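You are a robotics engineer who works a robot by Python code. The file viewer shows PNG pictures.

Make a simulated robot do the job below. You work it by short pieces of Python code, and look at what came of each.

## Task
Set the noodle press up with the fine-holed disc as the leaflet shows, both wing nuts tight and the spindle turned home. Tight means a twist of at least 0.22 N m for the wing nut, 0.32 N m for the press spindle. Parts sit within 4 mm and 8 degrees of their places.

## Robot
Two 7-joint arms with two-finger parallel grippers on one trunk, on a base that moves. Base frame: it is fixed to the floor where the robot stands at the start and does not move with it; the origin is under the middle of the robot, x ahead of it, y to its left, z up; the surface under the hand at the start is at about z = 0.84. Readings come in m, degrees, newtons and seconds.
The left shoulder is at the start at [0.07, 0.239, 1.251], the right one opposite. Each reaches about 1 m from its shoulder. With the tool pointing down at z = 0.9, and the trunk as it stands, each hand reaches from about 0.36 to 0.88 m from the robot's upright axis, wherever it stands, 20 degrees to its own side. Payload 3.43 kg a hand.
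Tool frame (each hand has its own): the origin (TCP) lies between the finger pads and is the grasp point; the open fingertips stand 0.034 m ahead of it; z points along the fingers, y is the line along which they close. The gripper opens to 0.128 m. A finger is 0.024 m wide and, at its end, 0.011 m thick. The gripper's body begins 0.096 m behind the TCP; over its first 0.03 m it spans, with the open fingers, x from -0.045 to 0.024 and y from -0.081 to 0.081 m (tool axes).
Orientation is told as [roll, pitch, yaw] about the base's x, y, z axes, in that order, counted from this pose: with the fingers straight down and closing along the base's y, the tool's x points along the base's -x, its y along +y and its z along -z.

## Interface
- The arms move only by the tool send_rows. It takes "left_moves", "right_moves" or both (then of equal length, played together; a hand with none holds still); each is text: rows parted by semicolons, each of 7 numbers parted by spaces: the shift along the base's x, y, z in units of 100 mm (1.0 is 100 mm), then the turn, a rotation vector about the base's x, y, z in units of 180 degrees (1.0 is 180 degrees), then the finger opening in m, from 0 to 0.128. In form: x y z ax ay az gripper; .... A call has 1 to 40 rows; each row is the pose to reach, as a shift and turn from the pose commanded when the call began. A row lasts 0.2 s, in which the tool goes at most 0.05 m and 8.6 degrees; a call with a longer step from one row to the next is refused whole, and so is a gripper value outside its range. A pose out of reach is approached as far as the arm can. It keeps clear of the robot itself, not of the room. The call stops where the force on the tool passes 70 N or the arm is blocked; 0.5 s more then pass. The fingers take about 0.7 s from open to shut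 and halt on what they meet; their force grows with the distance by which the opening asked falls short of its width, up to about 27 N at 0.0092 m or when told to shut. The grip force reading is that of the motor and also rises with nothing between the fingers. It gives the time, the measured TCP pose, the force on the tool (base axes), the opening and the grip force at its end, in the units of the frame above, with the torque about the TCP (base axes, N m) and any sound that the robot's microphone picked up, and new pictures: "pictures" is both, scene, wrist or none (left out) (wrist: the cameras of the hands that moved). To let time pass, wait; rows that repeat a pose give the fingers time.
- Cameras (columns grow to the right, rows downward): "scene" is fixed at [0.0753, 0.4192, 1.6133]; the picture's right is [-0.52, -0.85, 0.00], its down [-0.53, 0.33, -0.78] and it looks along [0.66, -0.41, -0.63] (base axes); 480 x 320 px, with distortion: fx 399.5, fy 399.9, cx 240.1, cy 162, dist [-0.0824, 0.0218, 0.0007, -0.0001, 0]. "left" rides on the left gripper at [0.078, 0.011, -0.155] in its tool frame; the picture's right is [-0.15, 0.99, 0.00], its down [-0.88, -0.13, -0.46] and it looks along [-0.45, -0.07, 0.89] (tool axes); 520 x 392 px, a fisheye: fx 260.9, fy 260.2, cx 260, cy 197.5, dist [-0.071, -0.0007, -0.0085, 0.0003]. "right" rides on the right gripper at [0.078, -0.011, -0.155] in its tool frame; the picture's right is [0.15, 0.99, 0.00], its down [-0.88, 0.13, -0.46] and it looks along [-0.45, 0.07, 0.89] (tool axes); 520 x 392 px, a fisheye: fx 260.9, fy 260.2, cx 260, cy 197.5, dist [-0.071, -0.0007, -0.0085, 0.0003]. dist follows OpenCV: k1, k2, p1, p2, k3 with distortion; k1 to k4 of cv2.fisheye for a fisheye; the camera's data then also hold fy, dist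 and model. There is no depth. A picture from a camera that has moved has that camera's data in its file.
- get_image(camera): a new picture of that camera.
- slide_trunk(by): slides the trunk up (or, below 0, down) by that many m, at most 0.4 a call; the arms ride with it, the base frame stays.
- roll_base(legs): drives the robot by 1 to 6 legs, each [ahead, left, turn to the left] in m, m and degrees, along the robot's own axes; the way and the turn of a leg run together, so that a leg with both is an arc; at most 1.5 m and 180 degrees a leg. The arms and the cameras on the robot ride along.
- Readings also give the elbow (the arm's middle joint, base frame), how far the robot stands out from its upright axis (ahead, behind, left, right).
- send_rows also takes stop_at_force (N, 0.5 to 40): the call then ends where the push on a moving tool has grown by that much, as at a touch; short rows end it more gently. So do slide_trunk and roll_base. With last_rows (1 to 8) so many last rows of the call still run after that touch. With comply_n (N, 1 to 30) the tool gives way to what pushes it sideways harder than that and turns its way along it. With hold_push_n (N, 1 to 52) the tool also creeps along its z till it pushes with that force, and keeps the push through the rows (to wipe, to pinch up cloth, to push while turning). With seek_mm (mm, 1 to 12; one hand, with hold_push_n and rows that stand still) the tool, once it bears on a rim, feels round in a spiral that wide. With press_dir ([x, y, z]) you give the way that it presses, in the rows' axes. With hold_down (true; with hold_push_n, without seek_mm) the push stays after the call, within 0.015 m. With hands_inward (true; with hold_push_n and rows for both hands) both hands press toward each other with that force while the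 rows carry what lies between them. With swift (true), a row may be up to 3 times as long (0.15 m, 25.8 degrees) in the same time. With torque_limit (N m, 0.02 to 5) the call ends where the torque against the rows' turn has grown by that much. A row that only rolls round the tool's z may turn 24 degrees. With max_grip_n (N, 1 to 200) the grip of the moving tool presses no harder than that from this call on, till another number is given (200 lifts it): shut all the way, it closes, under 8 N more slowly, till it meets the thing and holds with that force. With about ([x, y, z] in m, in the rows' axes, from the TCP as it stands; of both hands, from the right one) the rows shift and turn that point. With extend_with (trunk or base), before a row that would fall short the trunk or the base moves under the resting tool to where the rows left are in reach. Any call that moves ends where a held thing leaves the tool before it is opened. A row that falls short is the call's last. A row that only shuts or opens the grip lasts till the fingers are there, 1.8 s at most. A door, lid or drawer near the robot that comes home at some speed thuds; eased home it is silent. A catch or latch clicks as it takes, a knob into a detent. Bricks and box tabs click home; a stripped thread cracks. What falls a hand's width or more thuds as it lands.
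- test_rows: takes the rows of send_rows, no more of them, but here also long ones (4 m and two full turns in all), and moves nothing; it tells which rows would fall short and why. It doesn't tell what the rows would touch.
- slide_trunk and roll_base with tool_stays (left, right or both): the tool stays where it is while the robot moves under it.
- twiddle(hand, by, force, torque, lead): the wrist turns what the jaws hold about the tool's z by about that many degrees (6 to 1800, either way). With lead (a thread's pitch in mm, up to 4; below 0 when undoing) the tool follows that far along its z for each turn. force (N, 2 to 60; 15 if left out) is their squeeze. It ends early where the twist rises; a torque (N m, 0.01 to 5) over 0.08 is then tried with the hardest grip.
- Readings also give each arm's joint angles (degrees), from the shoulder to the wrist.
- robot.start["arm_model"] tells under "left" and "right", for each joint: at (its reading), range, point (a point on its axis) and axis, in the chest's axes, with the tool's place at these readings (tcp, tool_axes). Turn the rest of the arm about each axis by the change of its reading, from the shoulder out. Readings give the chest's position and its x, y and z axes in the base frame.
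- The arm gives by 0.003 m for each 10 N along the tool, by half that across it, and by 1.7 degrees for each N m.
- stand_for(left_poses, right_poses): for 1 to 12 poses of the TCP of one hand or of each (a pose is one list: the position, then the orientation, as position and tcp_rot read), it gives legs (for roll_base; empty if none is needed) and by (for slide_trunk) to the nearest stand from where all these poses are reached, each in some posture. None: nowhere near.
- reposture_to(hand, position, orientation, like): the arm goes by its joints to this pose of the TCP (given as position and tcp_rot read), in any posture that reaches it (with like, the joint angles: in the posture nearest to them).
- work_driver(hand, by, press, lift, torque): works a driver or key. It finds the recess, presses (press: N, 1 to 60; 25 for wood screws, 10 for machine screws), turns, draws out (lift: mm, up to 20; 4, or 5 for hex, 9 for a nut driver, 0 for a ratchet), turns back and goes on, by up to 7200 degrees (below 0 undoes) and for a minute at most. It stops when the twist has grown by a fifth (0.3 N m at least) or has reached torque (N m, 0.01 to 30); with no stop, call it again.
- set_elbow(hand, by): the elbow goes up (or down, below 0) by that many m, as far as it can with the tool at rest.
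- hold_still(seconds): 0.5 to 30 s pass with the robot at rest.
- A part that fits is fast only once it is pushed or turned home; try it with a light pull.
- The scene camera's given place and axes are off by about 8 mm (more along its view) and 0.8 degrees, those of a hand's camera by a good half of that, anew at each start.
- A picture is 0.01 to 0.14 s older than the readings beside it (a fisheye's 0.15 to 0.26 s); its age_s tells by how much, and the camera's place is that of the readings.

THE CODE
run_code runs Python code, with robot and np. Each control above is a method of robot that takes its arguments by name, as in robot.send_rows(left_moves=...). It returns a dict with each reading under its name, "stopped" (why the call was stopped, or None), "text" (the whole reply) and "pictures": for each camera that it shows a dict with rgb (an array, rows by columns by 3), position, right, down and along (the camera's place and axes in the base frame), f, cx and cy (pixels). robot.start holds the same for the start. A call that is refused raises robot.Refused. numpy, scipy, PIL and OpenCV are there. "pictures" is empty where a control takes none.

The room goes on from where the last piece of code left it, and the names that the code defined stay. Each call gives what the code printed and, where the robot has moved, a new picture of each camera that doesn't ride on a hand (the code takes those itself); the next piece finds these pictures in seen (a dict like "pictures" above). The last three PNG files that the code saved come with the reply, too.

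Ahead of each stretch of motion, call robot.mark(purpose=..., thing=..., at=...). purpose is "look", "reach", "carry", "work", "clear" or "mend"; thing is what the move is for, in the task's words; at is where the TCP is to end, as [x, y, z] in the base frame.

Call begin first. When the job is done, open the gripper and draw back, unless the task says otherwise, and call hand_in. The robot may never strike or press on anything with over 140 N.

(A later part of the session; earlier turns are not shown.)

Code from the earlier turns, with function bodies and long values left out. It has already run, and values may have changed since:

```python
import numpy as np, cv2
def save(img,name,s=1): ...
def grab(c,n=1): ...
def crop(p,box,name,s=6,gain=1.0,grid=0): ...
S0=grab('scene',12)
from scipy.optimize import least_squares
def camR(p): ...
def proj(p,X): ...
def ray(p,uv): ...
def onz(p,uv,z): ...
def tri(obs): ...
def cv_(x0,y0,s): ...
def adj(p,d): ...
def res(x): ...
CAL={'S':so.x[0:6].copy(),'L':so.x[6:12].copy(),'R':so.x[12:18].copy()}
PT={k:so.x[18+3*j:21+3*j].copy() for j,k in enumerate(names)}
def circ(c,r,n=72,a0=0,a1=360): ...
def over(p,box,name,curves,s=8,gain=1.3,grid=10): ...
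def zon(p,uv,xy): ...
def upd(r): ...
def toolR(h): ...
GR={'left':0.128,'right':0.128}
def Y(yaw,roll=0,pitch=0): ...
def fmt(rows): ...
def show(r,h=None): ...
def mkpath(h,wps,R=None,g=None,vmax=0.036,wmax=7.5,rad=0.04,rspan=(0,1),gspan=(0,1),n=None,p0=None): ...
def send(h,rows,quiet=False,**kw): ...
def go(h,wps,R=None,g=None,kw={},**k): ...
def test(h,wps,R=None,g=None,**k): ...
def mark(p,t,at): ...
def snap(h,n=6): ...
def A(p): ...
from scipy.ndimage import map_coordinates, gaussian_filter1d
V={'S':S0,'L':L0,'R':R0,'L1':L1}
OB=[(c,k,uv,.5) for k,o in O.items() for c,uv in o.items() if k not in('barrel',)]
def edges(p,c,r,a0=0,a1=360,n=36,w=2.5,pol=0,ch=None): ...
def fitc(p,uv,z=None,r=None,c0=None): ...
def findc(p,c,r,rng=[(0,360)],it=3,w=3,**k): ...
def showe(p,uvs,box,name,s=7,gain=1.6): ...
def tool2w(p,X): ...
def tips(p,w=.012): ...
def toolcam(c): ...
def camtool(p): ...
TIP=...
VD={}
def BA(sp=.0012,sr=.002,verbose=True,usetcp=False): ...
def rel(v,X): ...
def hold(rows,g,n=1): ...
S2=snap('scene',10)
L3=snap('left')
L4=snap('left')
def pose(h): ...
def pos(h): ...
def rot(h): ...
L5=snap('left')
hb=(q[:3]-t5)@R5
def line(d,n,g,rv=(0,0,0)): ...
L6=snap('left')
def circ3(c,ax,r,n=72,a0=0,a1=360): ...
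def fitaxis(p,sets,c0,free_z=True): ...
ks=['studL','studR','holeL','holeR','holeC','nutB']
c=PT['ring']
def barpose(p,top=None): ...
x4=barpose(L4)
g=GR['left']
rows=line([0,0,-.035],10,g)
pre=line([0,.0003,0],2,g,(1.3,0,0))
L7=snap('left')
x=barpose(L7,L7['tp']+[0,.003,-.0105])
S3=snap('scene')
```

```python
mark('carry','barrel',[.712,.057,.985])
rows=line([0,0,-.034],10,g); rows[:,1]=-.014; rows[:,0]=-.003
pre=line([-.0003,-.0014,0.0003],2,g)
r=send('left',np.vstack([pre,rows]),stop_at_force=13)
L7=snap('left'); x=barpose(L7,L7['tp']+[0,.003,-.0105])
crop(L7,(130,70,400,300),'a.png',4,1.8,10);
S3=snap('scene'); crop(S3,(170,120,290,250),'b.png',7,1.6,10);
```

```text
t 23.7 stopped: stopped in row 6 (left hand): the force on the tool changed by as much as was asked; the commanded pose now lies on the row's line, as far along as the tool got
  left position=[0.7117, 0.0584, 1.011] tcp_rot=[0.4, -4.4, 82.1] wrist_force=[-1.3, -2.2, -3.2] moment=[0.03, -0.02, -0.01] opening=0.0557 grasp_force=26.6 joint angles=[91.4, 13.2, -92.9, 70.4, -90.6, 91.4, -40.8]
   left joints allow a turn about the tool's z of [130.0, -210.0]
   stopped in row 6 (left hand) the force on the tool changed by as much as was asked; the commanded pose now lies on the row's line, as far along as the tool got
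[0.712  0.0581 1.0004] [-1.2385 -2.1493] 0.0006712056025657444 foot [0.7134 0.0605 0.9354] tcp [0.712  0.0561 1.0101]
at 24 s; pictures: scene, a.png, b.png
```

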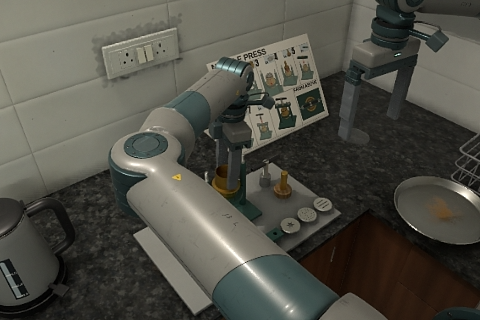

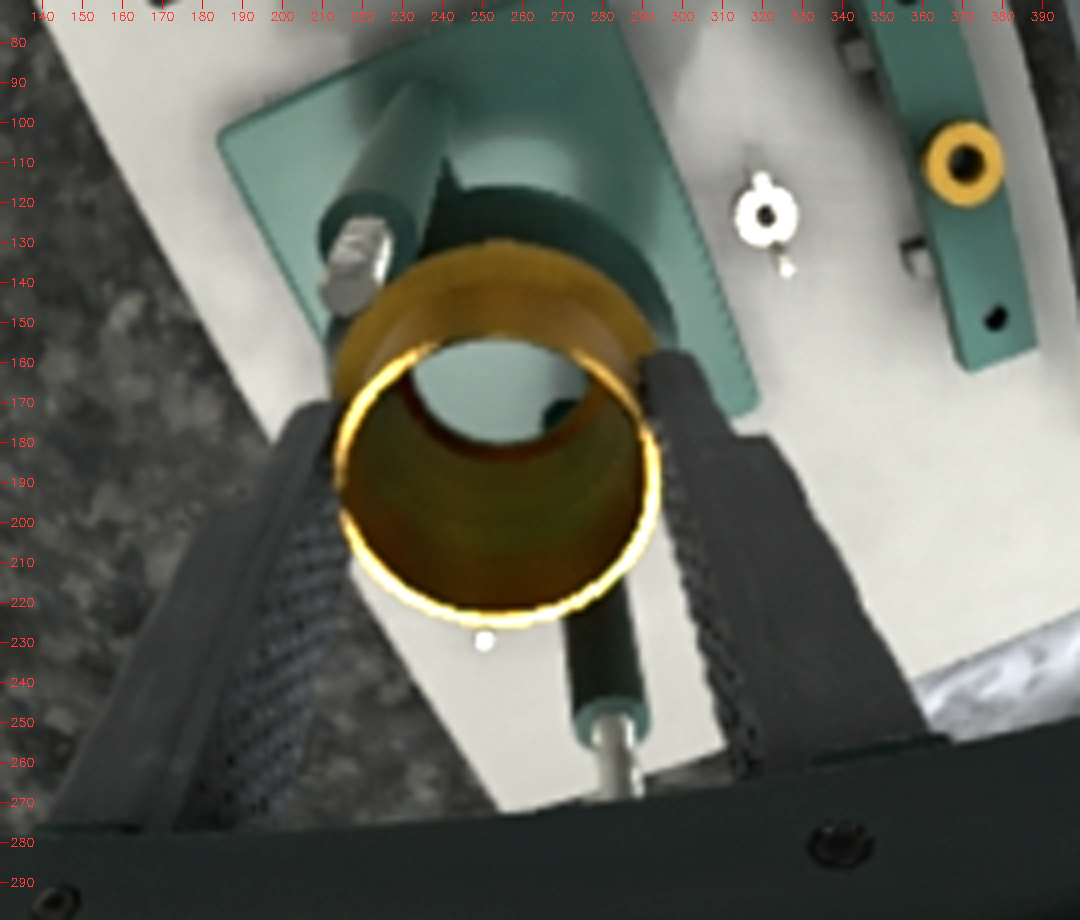

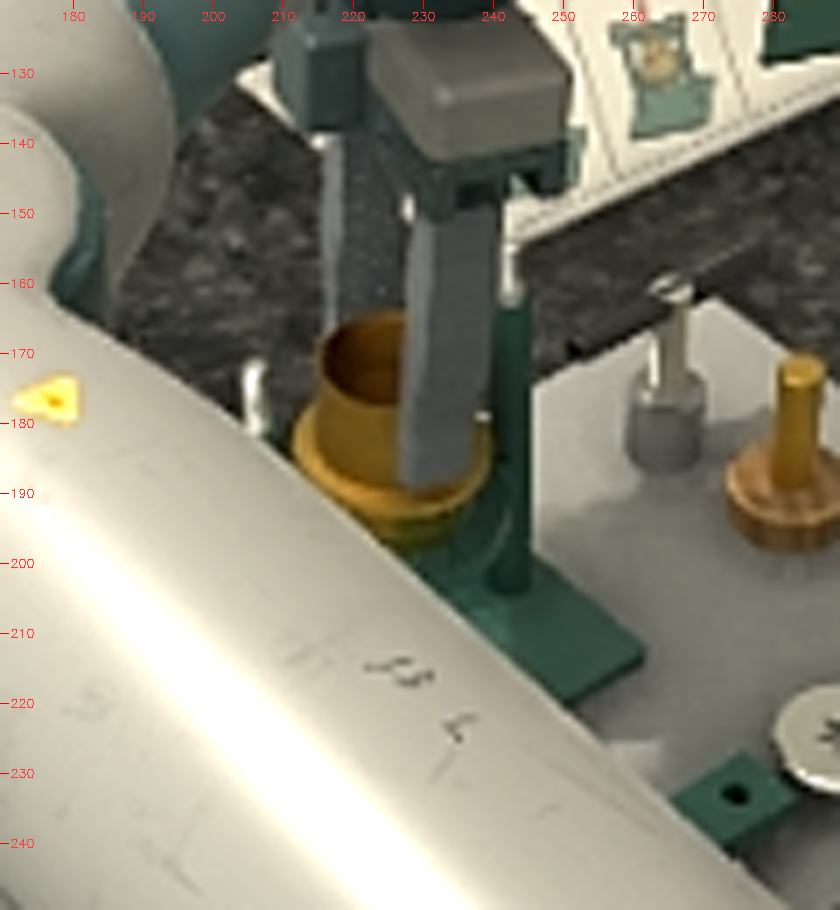

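```python
L7=snap('left',16)
crop(L7,(200,100,310,235),'a.png',8,2.0,10);
def edges3(p,C,Co,w=2.5,pol=0,ch=None):
    pa=A(p); im=p['rgb'].astype(float); out=[]
    uv=proj(pa,C); uo=proj(pa,Co); T=np.gradient(uv,axis=0)
    for u,t,u3 in zip(uv,T,uo):
        t=t/np.linalg.norm(t); nn=np.array([t[1],-t[0]]); nn*=np.sign(nn@(u3-u))
        s=np.arange(-w-1,w+1.01,.1); q=u+s[:,None]*nn
        pr=np.stack([map_coordinates(im[:,:,k],[q[:,1],q[:,0]],order=1) for k in range(3)],1)
        g=gaussian_filter1d(pr,5,axis=0,order=1,mode='nearest')
        m=np.linalg.norm(g,axis=1) if pol==0 else pol*(g@(np.ones(3) if ch is None else np.array(ch,float)))
        i=10+np.argmax(m[10:-10])
        if 10<i<len(s)-11: out.append(q[i])
    return np.array(out).reshape(-1,2)
BG=[(0,.0267,-110,110,1,None),(-.068,.0208,-55,55,-1,[0,0,1]),(-.0375,.0352,115,245,-1,[1,0,-1])]
def barpose(p,top=None,ax=None,show_=None):
    t,Rr=camtool(p); top=t+Rr@hb if top is None else top; ax=-Rr[:,2] if ax is None else np.array(ax,float); yaw=np.degrees(np.arctan2(-Rr[1,0],-Rr[0,0]))
    for it in range(3):
        sets=[(edges3(p,circ3(top+ax*h,ax,r,24,yaw+a0,yaw+a1),circ3(top+ax*h,ax,r*1.05,24,yaw+a0,yaw+a1),3.5 if it==0 else 2,pol,ch),h,r) for h,r,a0,a1,pol,ch in BG]
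        x,sd=fitaxis(p,sets,top); top=x[:3]; ax=np.r_[x[3:],1]; ax/=np.linalg.norm(ax)
    print(x[:3],np.degrees(x[3:]),round(sd,5),'foot',x[:3]-.065*ax,'tcp',t,'inhand',np.degrees(ax@Rr)[:2])
    if show_: showe(p,[s[0] for s in sets],(200,100,310,235),show_,8,1.8)
    return x
for p in (L3,L4,L5,L6): barpose(p)
barpose(L7,show_='b.png');
```

```text
[0.5666 0.1626 0.9226] [-0.8183 -1.0377] 0.00027 foot [0.5676 0.1638 0.8576] tcp [0.5675 0.166  0.9345] inhand [0.9565 0.1861]
[0.5668 0.1637 0.923 ] [-0.6621 -1.2373] 0.00024 foot [0.5676 0.1651 0.8581] tcp [0.5671 0.1639 0.9327] inhand [ 1.2173 -0.1273]
[0.7114 0.0611 1.0167] [-0.1937  0.5462] 0.00015 foot [0.7116 0.0605 0.9517] tcp [0.7115 0.0605 1.0274] inhand [-0.2884  0.1502]
[0.7119 0.0631 1.0026] [0.433  2.9846] 0.00016 foot [0.7114 0.0598 0.9377] tcp [0.7119 0.0614 1.0126] inhand [-3.0154 -0.0275]
[0.712  0.0575 1.0005] [-0.0959 -4.651 ] 0.00035 foot [0.7121 0.0627 0.9357] tcp [0.712  0.0561 1.0101] inhand [ 0.1088 -0.2911]
at 24 s; pictures: a.png, b.png
```

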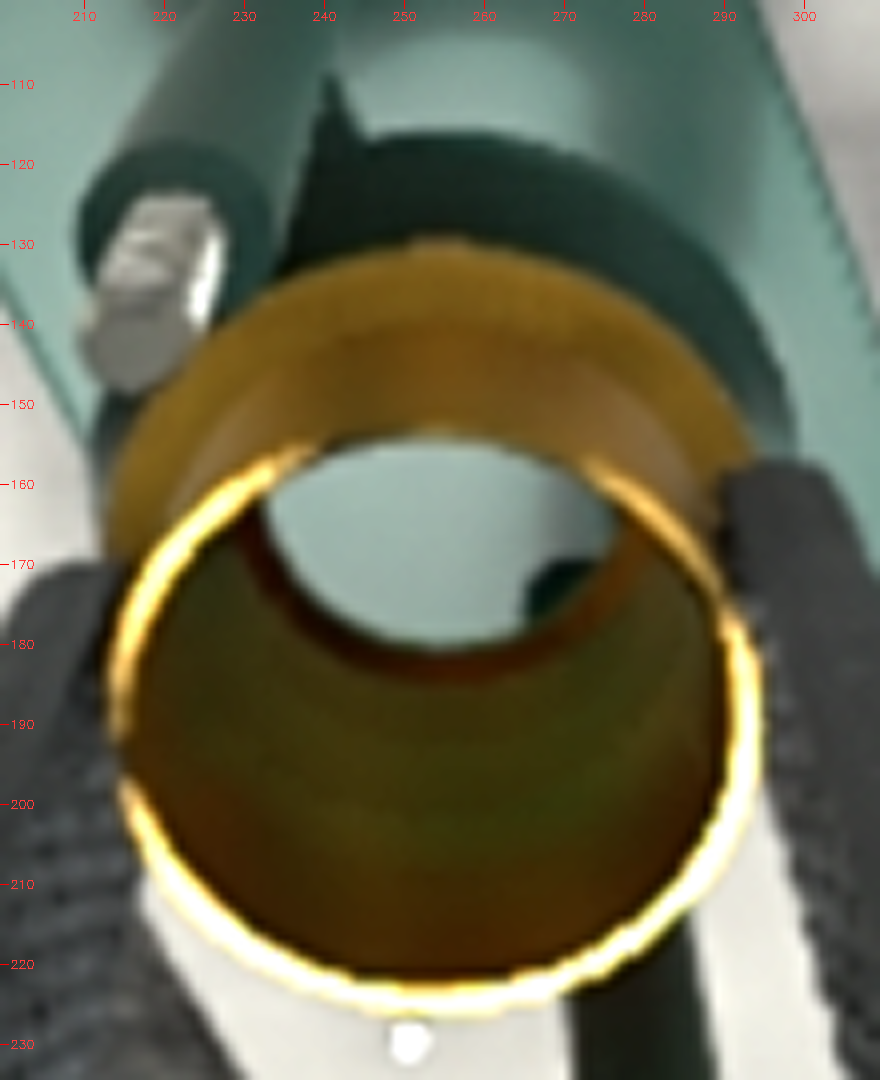

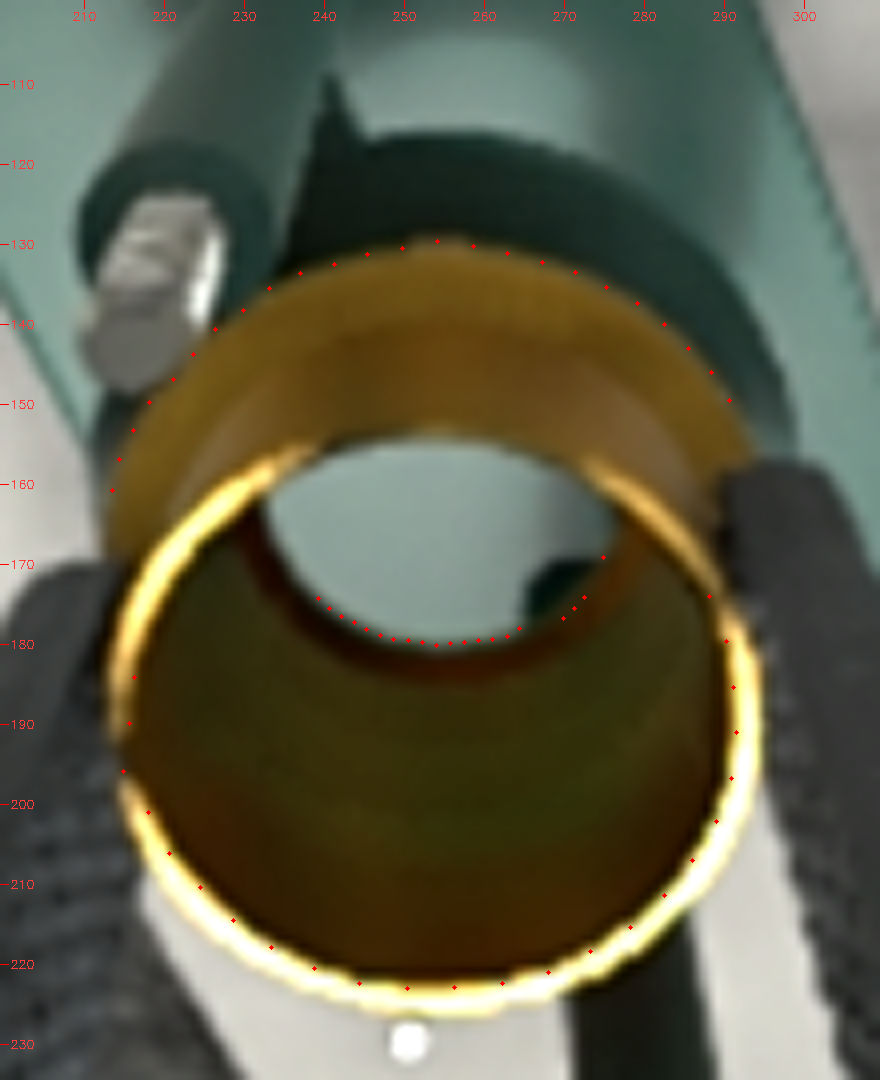

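```python
mark('mend','barrel',[.7117,.0605,.987])
r=send('left',line([-.0002,.0044,.001],3,g,(-4.5,.1,0)))
L8=snap('left'); x=barpose(L8)
```

```text
t 24.7 stopped: None
  left position=[0.7105, 0.0632, 1.0117] tcp_rot=[-0.5, 0.0, 82.1] wrist_force=[0.0, -2.0, -2.2] moment=[-0.19, 0.0, -0.04] opening=0.0557 grasp_force=26.6 joint angles=[90.7, 16.2, -91.0, 72.9, -89.8, 88.9, -41.3]
   left joints allow a turn about the tool's z of [130.0, -210.0]
[0.7104 0.064  1.0012] [-0.7259  0.6909] 0.00037 foot [0.7113 0.0632 0.9362] tcp [0.7105 0.0632 1.011 ] inhand [-0.5566  0.2873]
at 25 s; pictures: scene
```

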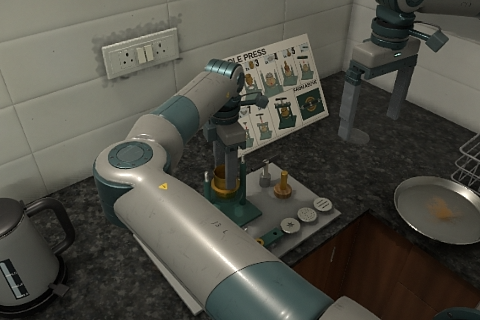

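```python
r=send('left',line([.0009,-.0024,0],1,g,(0.2,.4,0)))
L8=snap('left'); x=barpose(L8)
mark('carry','barrel',[.7117,.0605,.987])
r=send('left',line([0,0,0],3,g),hold_push_n=10,seek_mm=2,press_dir=[0,0,-1])
L8=snap('left'); x=barpose(L8)
crop(L8,(130,70,400,300),'a.png',4,1.8,10);
S3=snap('scene'); crop(S3,(170,120,290,250),'b.png',7,1.6,10);
```

```text
t 25.6 stopped: None
  left position=[0.7132, 0.0621, 1.0109] tcp_rot=[0.0, -0.2, 82.1] wrist_force=[-0.3, 0.7, -2.4] moment=[0.0, 0.0, 0.02] opening=0.0557 grasp_force=26.4 joint angles=[90.7, 15.5, -91.0, 71.6, -89.4, 89.4, -41.8]
   left joints allow a turn about the tool's z of [130.0, -210.0]
[0.7122 0.0613 1.0026] [0.0904 0.1838] 0.00022 foot [0.7121 0.0611 0.9376] tcp [0.7123 0.0606 1.0121] inhand [-0.4046  0.0077]
t 44.2 stopped: None
  left position=[0.7114, 0.0607, 0.9863] tcp_rot=[0.0, -0.3, 81.6] wrist_force=[0.7, 4.7, 5.7] moment=[0.02, 0.04, 0.11] opening=0.0557 grasp_force=26.8 joint angles=[88.6, 15.3, -91.5, 71.3, -91.2, 87.9, -42.3]
   left_mean force [-0.44, 2.33, 4.41]
   right_mean force [-0.01, -0.03, 0.02]
   left joints allow a turn about the tool's z of [130.0, -210.0]
   the left tool went since the first touch [0.0002, -0.0001, -0.0001]
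[0.7132 0.0626 0.9767] [-0.1585  0.0078] 0.00021 foot [0.7134 0.0626 0.9117] tcp [0.7132 0.0619 0.9861] inhand [-0.4299  0.0059]
at 44 s; pictures: scene, a.png, b.png
```

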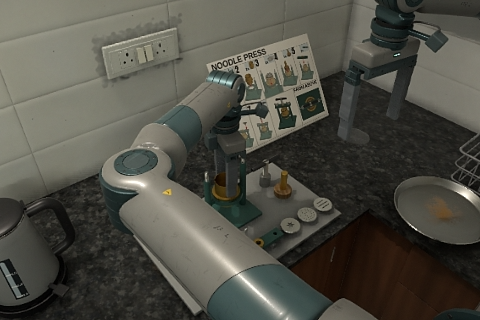

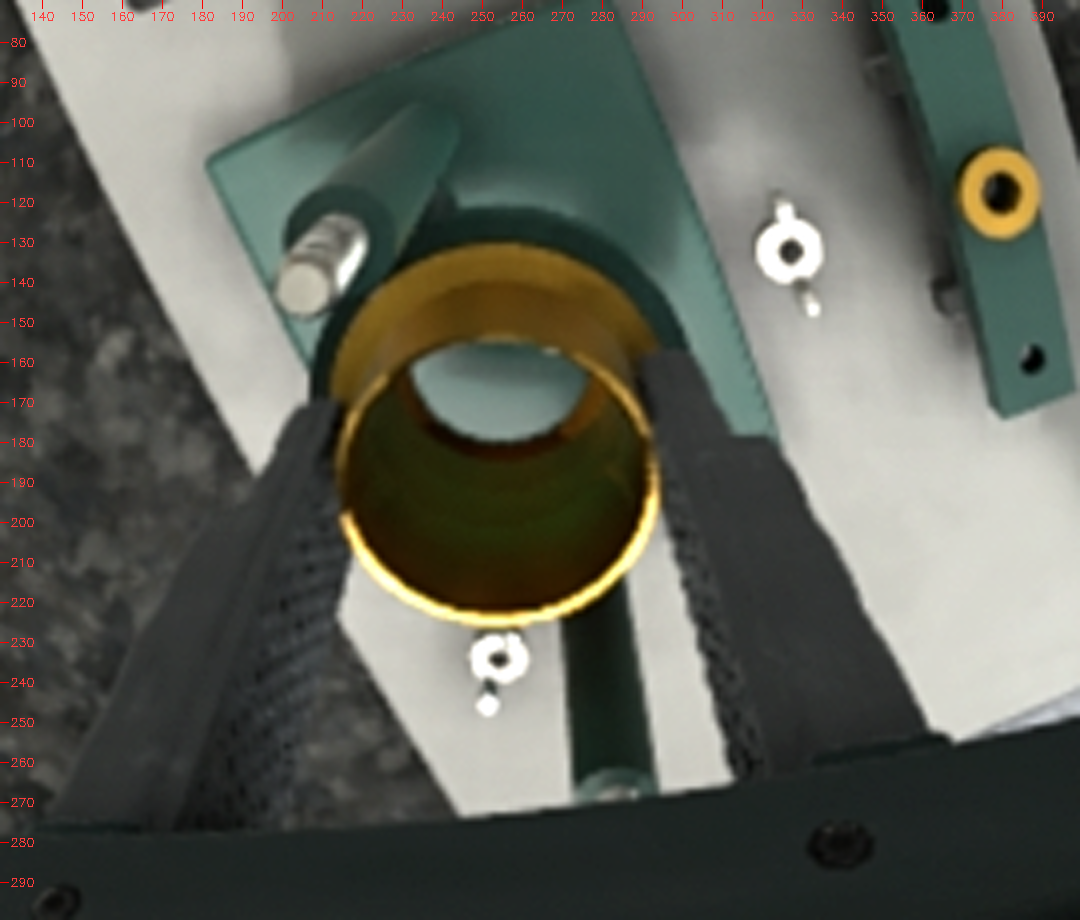

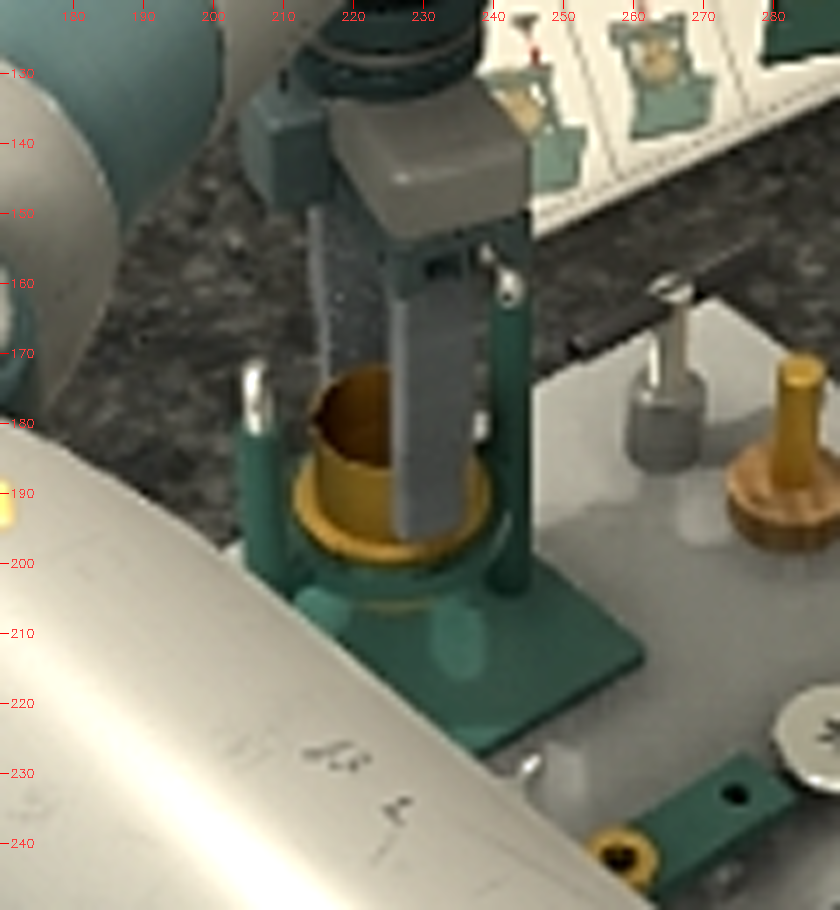

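```python
def pad(rows,h,before,total):
    z=np.array([0,0,0,0,0,0,GR[h]]); out=[z]*before+list(rows)
    return np.array(out+[out[-1]]*(total-len(out)))
def send2(lr,rr,lb=0,rb=0,**kw):
    n=max(len(lr)+lb,len(rr)+rb); a=pad(lr,'left',lb,n); b=pad(rr,'right',rb,n)
    r=upd(robot.send_rows(left_moves=fmt(a),right_moves=fmt(b),**kw)); GR['left']=a[-1][6]; GR['right']=b[-1][6]; show(r); return r
p=pos('left')
mark('clear','barrel',[.62,.31,1.10])
r=send('left',np.array([[0,0,0.01,0,0,0,.072]]),quiet=True)
lr=mkpath('left',[[p[0],p[1],1.10],[.62,.31,1.10]],Y(45),.06,rspan=(.3,1),gspan=(.3,1),rad=.035)
f=PT['fine']
rr=mkpath('right',[[f[0],f[1],1.02],[f[0],f[1],.945]],Y(-83.5),.068)
print(len(lr),len(rr))
mark('reach','fine-holed disc',[f[0],f[1],.90])
r=send2(lr,rr,0,4)
R1=snap('right'); L9=snap('left'); S4=snap('scene')
print(R1['tp'])
save(np.clip(R1['rgb']*1.3,0,255).astype(np.uint8),'a.png',2.5)
save(np.clip(L9['rgb']*1.5,0,255).astype(np.uint8),'b.png',2)
```

```text
15 16
t 50.5 stopped: None
  left position=[0.6192, 0.3112, 1.0993] tcp_rot=[-0.2, 0.1, 45.2] wrist_force=[-0.1, 0.5, -0.2] moment=[-0.01, -0.04, -0.01] opening=0.0617 grasp_force=0.0 joint angles=[96.2, 49.2, -85.5, 98.0, -84.6, 98.2, -85.4]
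  right position=[0.5876, -0.1069, 0.9443] tcp_rot=[-0.2, -0.1, -83.4] wrist_force=[0.3, -0.1, -0.2] moment=[-0.03, 0.0, 0.03] opening=0.0685 grasp_force=0.1 joint angles=[92.2, 28.3, -103.4, 102.7, -90.9, 77.6, -22.3]
   left joints allow a turn about the tool's z of [80.0, -260.0]
   right joints allow a turn about the tool's z of [190.0, -140.0]
[ 0.588  -0.1083  0.9454]
at 50 s; pictures: scene, a.png, b.png
```

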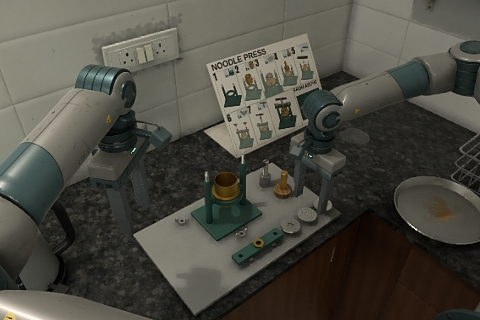

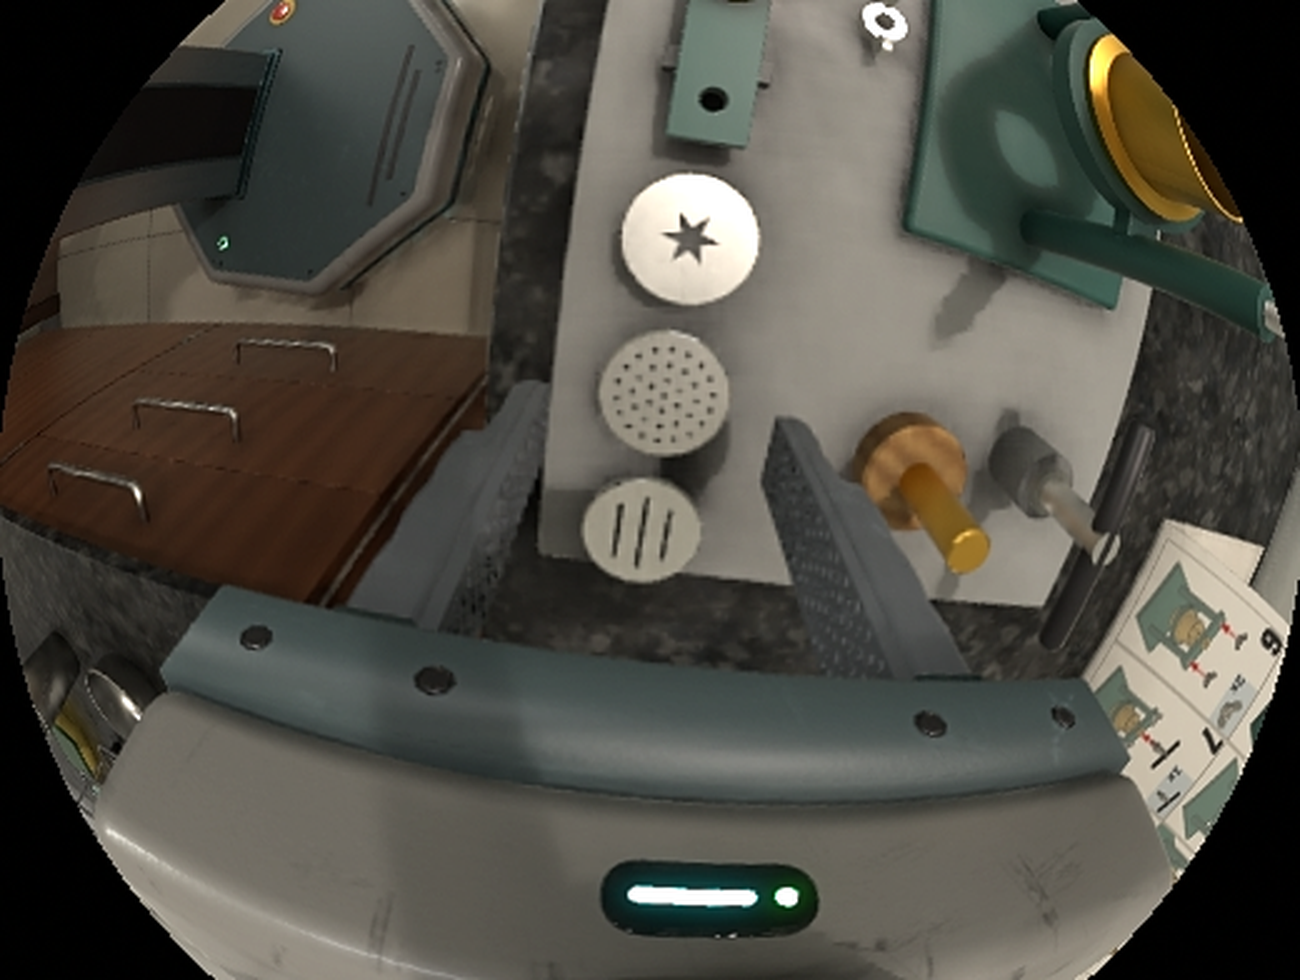

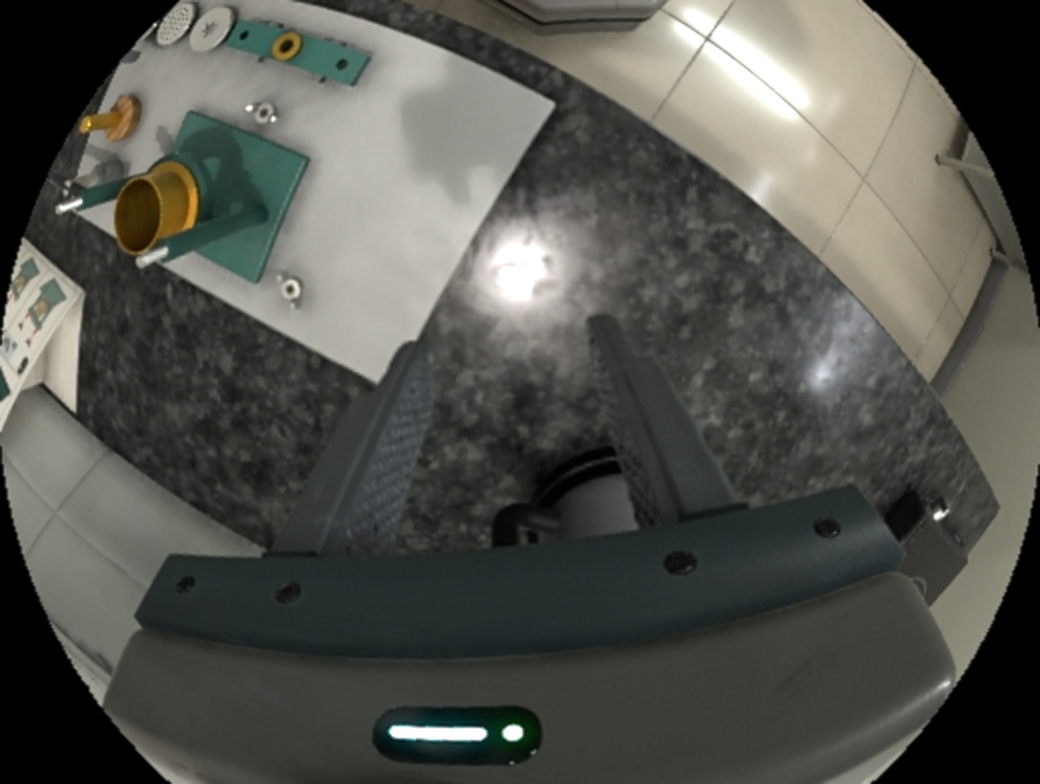

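```python
V['R1']=R1; V['L9']=L9
ks=['studL','studR','holeL','holeR','holeC','nutB','nutA','star','fine','slot','plung','spin','matFR','matNR','matNL','baseNR']
K=lambda:[[PT[k]] for k in ks]
over(A(R1),(195,60,345,245),'a.png',K()+tips(R1),6,1.1);
over(A(R1),(330,150,480,270),'b.png',K(),8,1.5);
over(A(R1),(250,0,520,145),'c.png',K(),5,1.2);
```

```text
at 50 s; pictures: a.png, b.png, c.png
```

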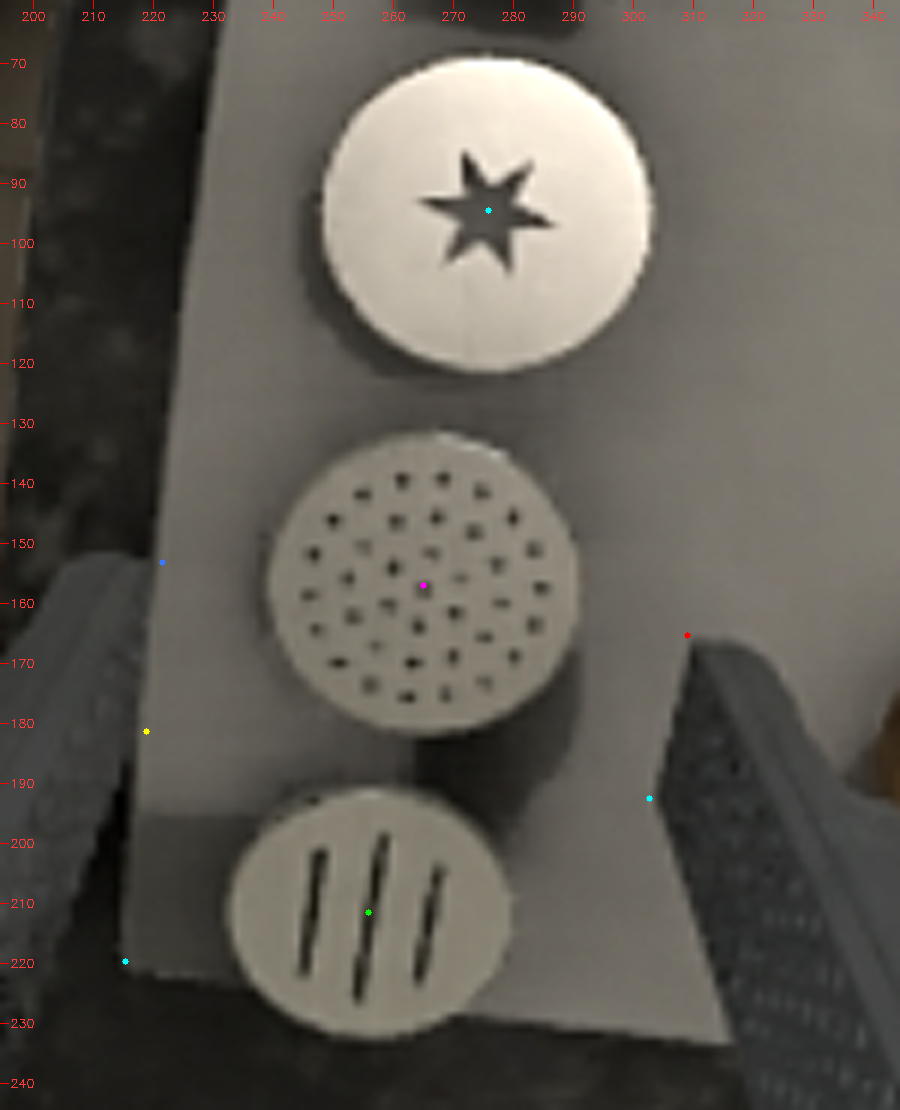

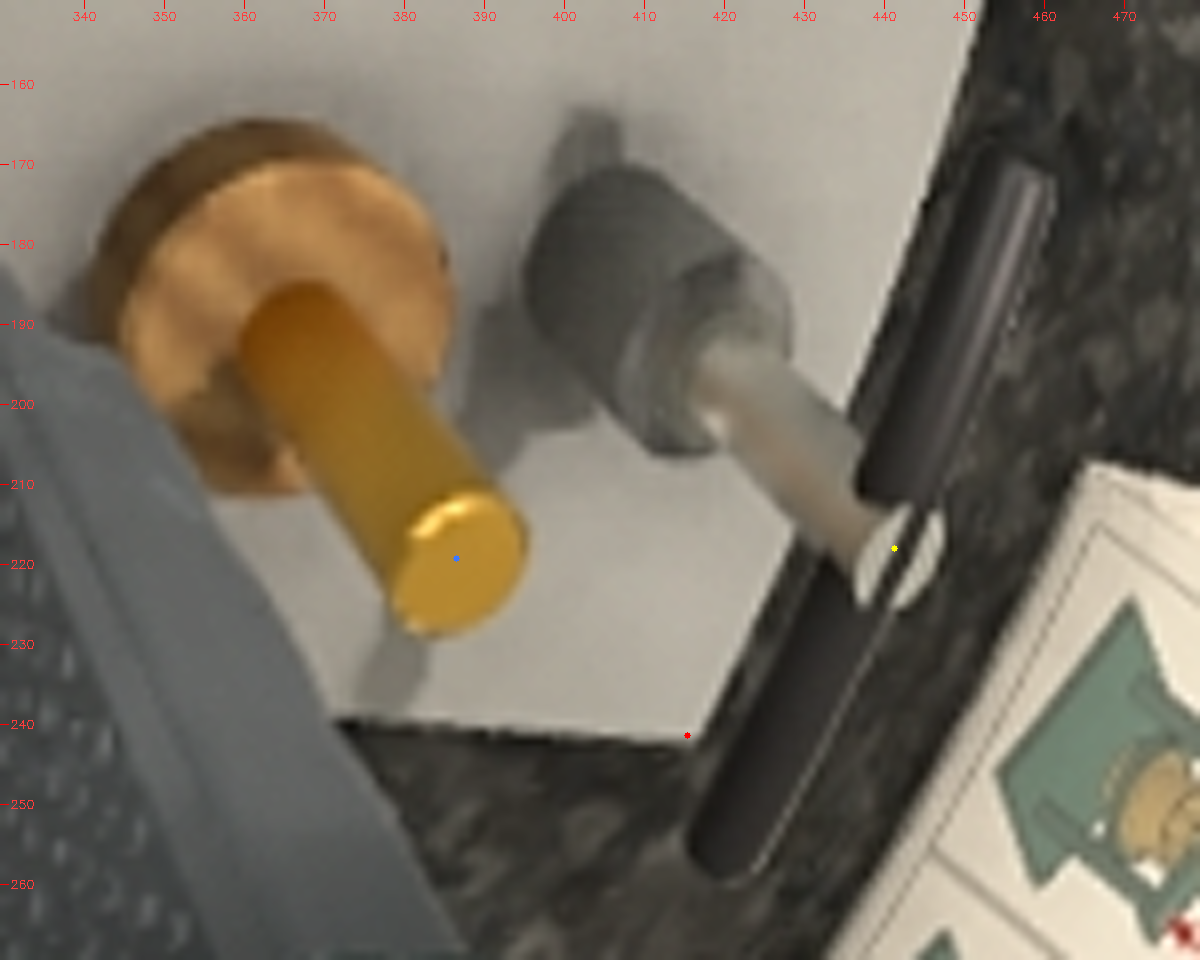

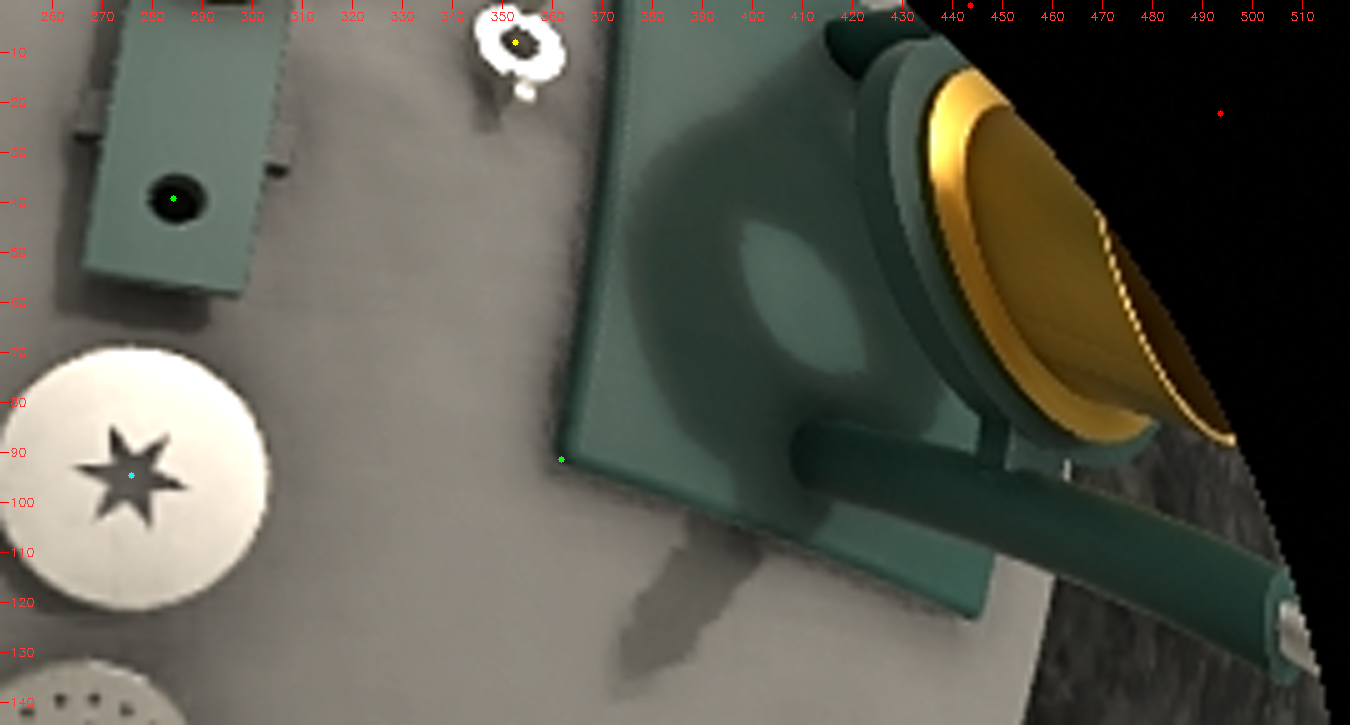

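```python
over(A(L9),(20,0,200,160),'a.png',K(),7,1.5);
crop(S0,(275,190,340,240),'b.png',18,1.3,10);
crop(S4,(190,145,345,260),'c.png',8,1.5,10);
```

```text
at 50 s; pictures: a.png, b.png, c.png
```

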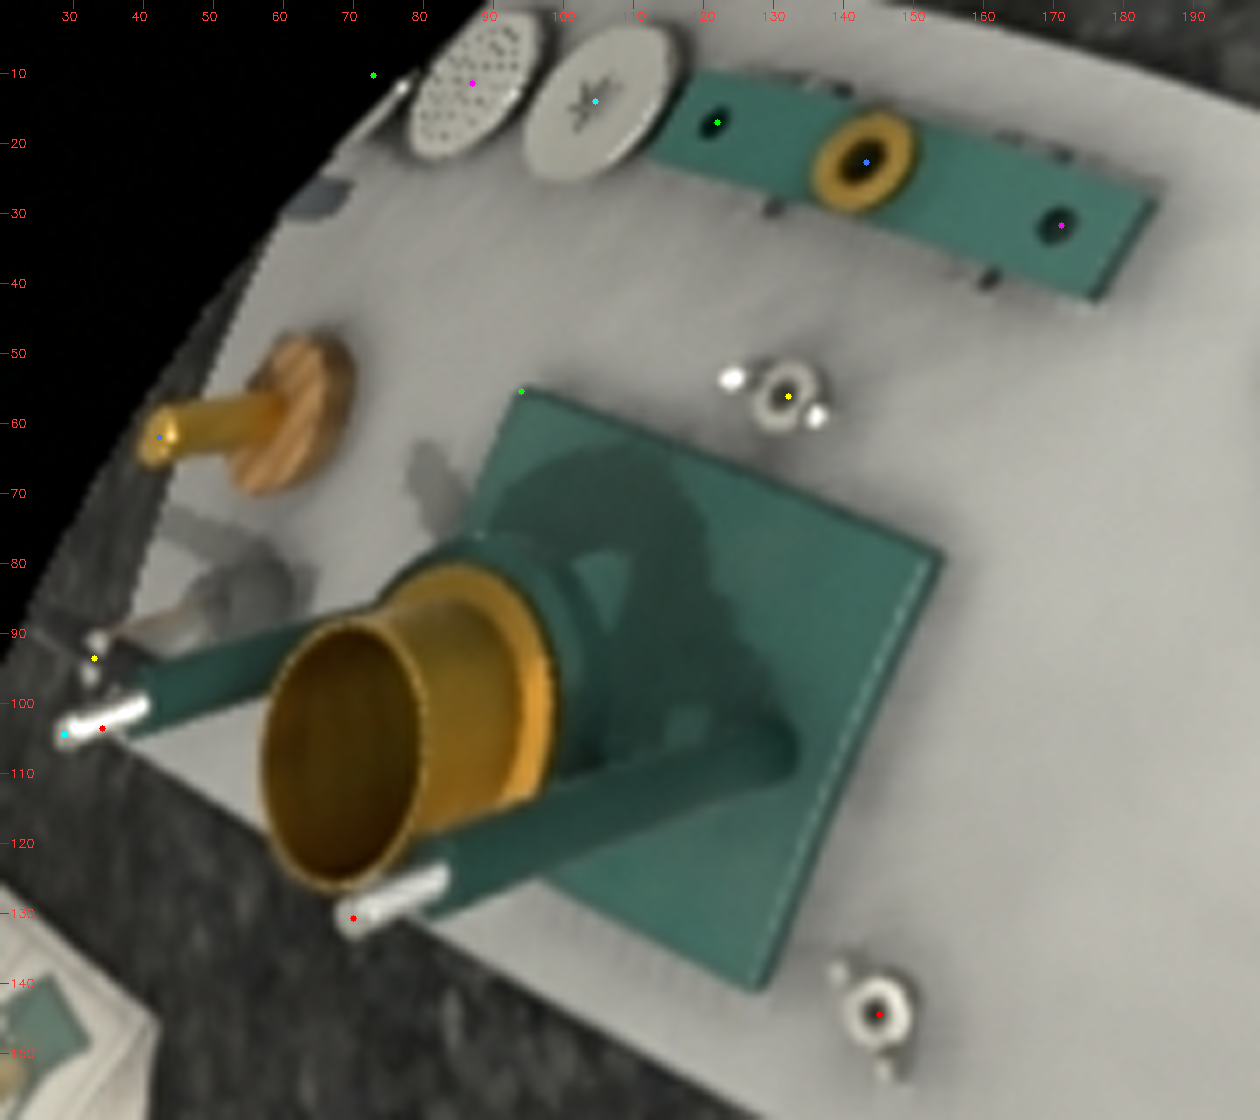

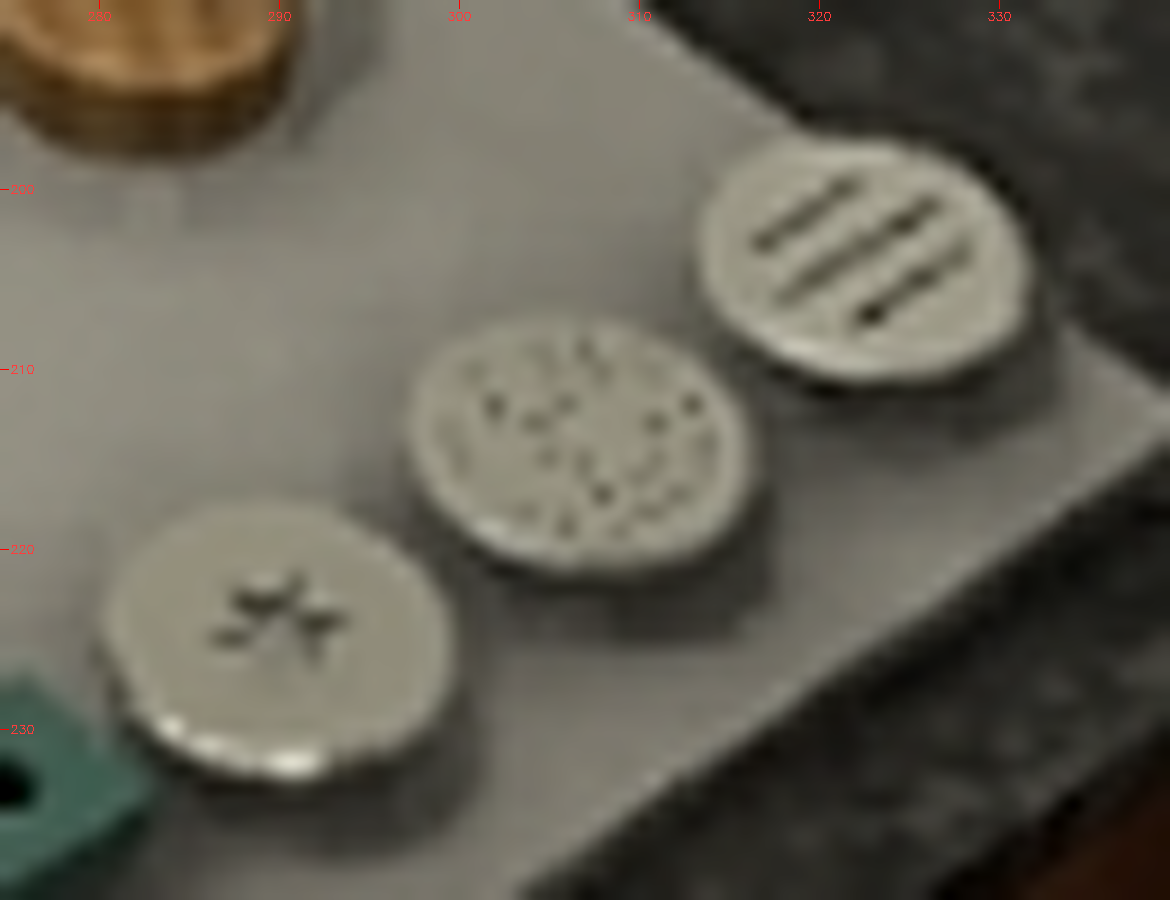

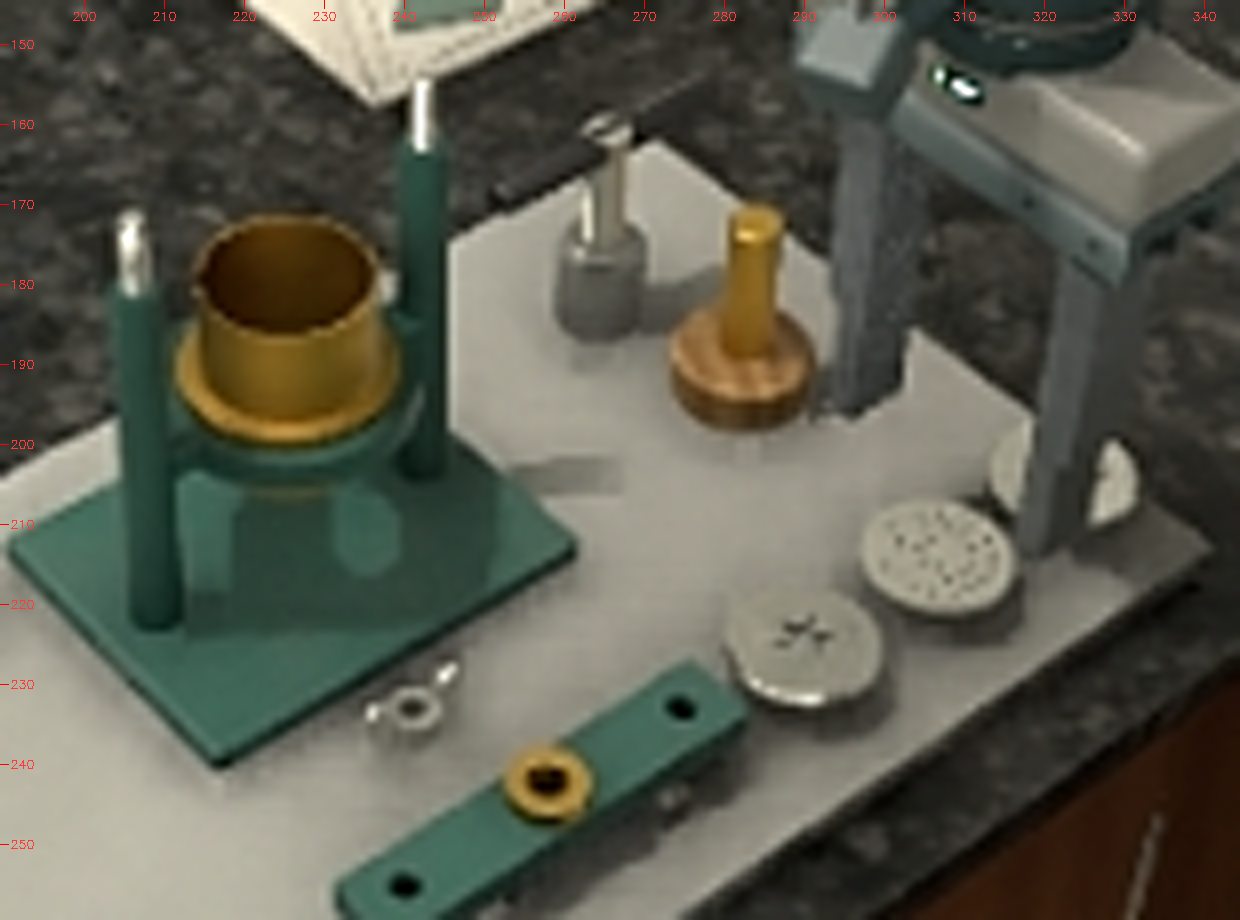

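```python
a_=cv_(195,60,6); b_=cv_(330,150,8); c_=cv_(250,0,5); d_=cv_(20,0,7)
for k,uv,s in [('star',a_(488,213),.3),('fine',a_(424,589),.3),('slot',a_(371,916),.4),('matNR',a_(121,968),.7),('plung',b_(459,567),.4),('spin',b_(900,556),.4),('matFR',b_(692,745),.5),('holeR',c_(177,199),.3),('nutB',c_(520,43),.4)]: OB.append(('R1',k,uv,s))
for k,uv,s in [('star',d_(594,103),.5),('holeR',d_(714,123),.3),('holeC',d_(862,162),.3),('holeL',d_(1057,226),.3),('nutB',d_(785,397),.3),('nutA',d_(877,1012),.3),('plung',d_(157,436),.5),('spin',d_(93,659),.5),('studL',d_(349,922),.7),('studR',d_(62,735),.7)]: OB.append(('L9',k,uv,s))
TIP+=[('R',.0685,1,1,a_(691,637),.5),('R',.0685,-1,1,a_(653,797),.5)]
BA(sp=.0008,sr=.0015)
f=PT['fine']
q,sd,e=findc(R1,f,.0243,[(-200,20)]); print(q,sd)
print(rel('R1',f))
M=[circ(f,.0243,36),circ(f-[0,0,.005],.0243,36),circ(PT['star'],.0243,36),circ(PT['star']-[0,0,.005],.0243,36)]
over(adj(L9,CAL['L']+VD['L9']),(70,0,130,35),'a.png',M,20,1.5);
over(A(S0),(275,190,340,240),'b.png',M,18,1.5);
```

```text
cost 59.383321846349695 outl [('S', 'studR', array([ 0.2, -1.1]))] tip [-0.0004  0.001 ]
S [-0.0002 -0.0026 -0.0061 -0.0017 -0.0078 -0.0057]
L [ 0.0046  0.0009  0.0013 -0.0037 -0.003  -0.0038]
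R [-0.0022  0.0026  0.0013  0.0024  0.004  -0.    ]
L dpos [ 0.     -0.0006  0.0008] drot [0.0006 0.0013 0.0001] tcpread-camtcp [ 0.0003 -0.0003  0.    ]
R dpos [ 0.0002  0.0002 -0.0002] drot [ 0.0003 -0.0001 -0.0003] tcpread-camtcp [-0.0005 -0.0008  0.0001]
L1 dpos [-0.0001  0.0007 -0.0001] drot [-0.0009 -0.0006  0.0003] tcpread-camtcp [-0.0026  0.0019  0.0008]
L2 dpos [-0.0001 -0.0009  0.0001] drot [ 0.0001  0.0002 -0.0004] tcpread-camtcp [-0.0021  0.0008  0.0008]
L5 dpos [ 0.0003 -0.      0.    ] drot [-0.0002 -0.0001  0.0001] tcpread-camtcp [0. 0. 0.]
R1 dpos [-0.0002  0.0002 -0.0006] drot [-0.0005  0.0001  0.0006] tcpread-camtcp [0. 0. 0.]
L9 dpos [-0.0002  0.0003  0.    ] drot [ 0.0002 -0.0002 -0.0002] tcpread-camtcp [0. 0. 0.]
{'barrel': [0.6425, 0.2214, 0.922], 'barrel2': [0.5671, 0.1646, 0.9216], 'baseNL': [0.6464, 0.1271, 0.8595], 'baseNR': [0.6624, -0.0187, 0.8604], 'fine': [0.5898, -0.1086, 0.8689], 'holeC': [0.5708, 0.057, 0.8816], 'holeL': [0.5646, 0.1107, 0.8757], 'holeR': [0.5768, 0.0033, 0.8757], 'matFL': [0.7806, 0.2948, 0.8501], 'matFR': [0.8332, -0.1717, 0.85], 'matNL': [0.5022, 0.2641, 0.8498], 'matNR': [0.5561, -0.2022, 0.85], 'nutA': [0.7472, 0.1724, 0.8619], 'nutB': [0.6305, 0.066, 0.8618], 'plung': [0.7008, -0.1141, 0.9272], 'ring': [0.712, 0.061, 0.9366], 'slot': [0.5966, -0.1679, 0.8686], 'spin': [0.7591, -0.0939, 0.9365], 'star': [0.5834, -0.0488, 0.8693], 'studL': [0.7059, 0.1148, 1.0279], 'studR': [0.718, 0.0075, 1.0278]}
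{'bar2I': np.float64(0.0267), 'barI': np.float64(0.0263), 'barO': np.float64(0.0287), 'ringI': np.float64(0.0286), 'ringO': np.float64(0.0412)}
[ 0.5905 -0.1093  0.8689  0.0243] 0.00031896403667204813
[ 0.0021 -0.0006 -0.0759]
at 50 s; pictures: a.png, b.png
```

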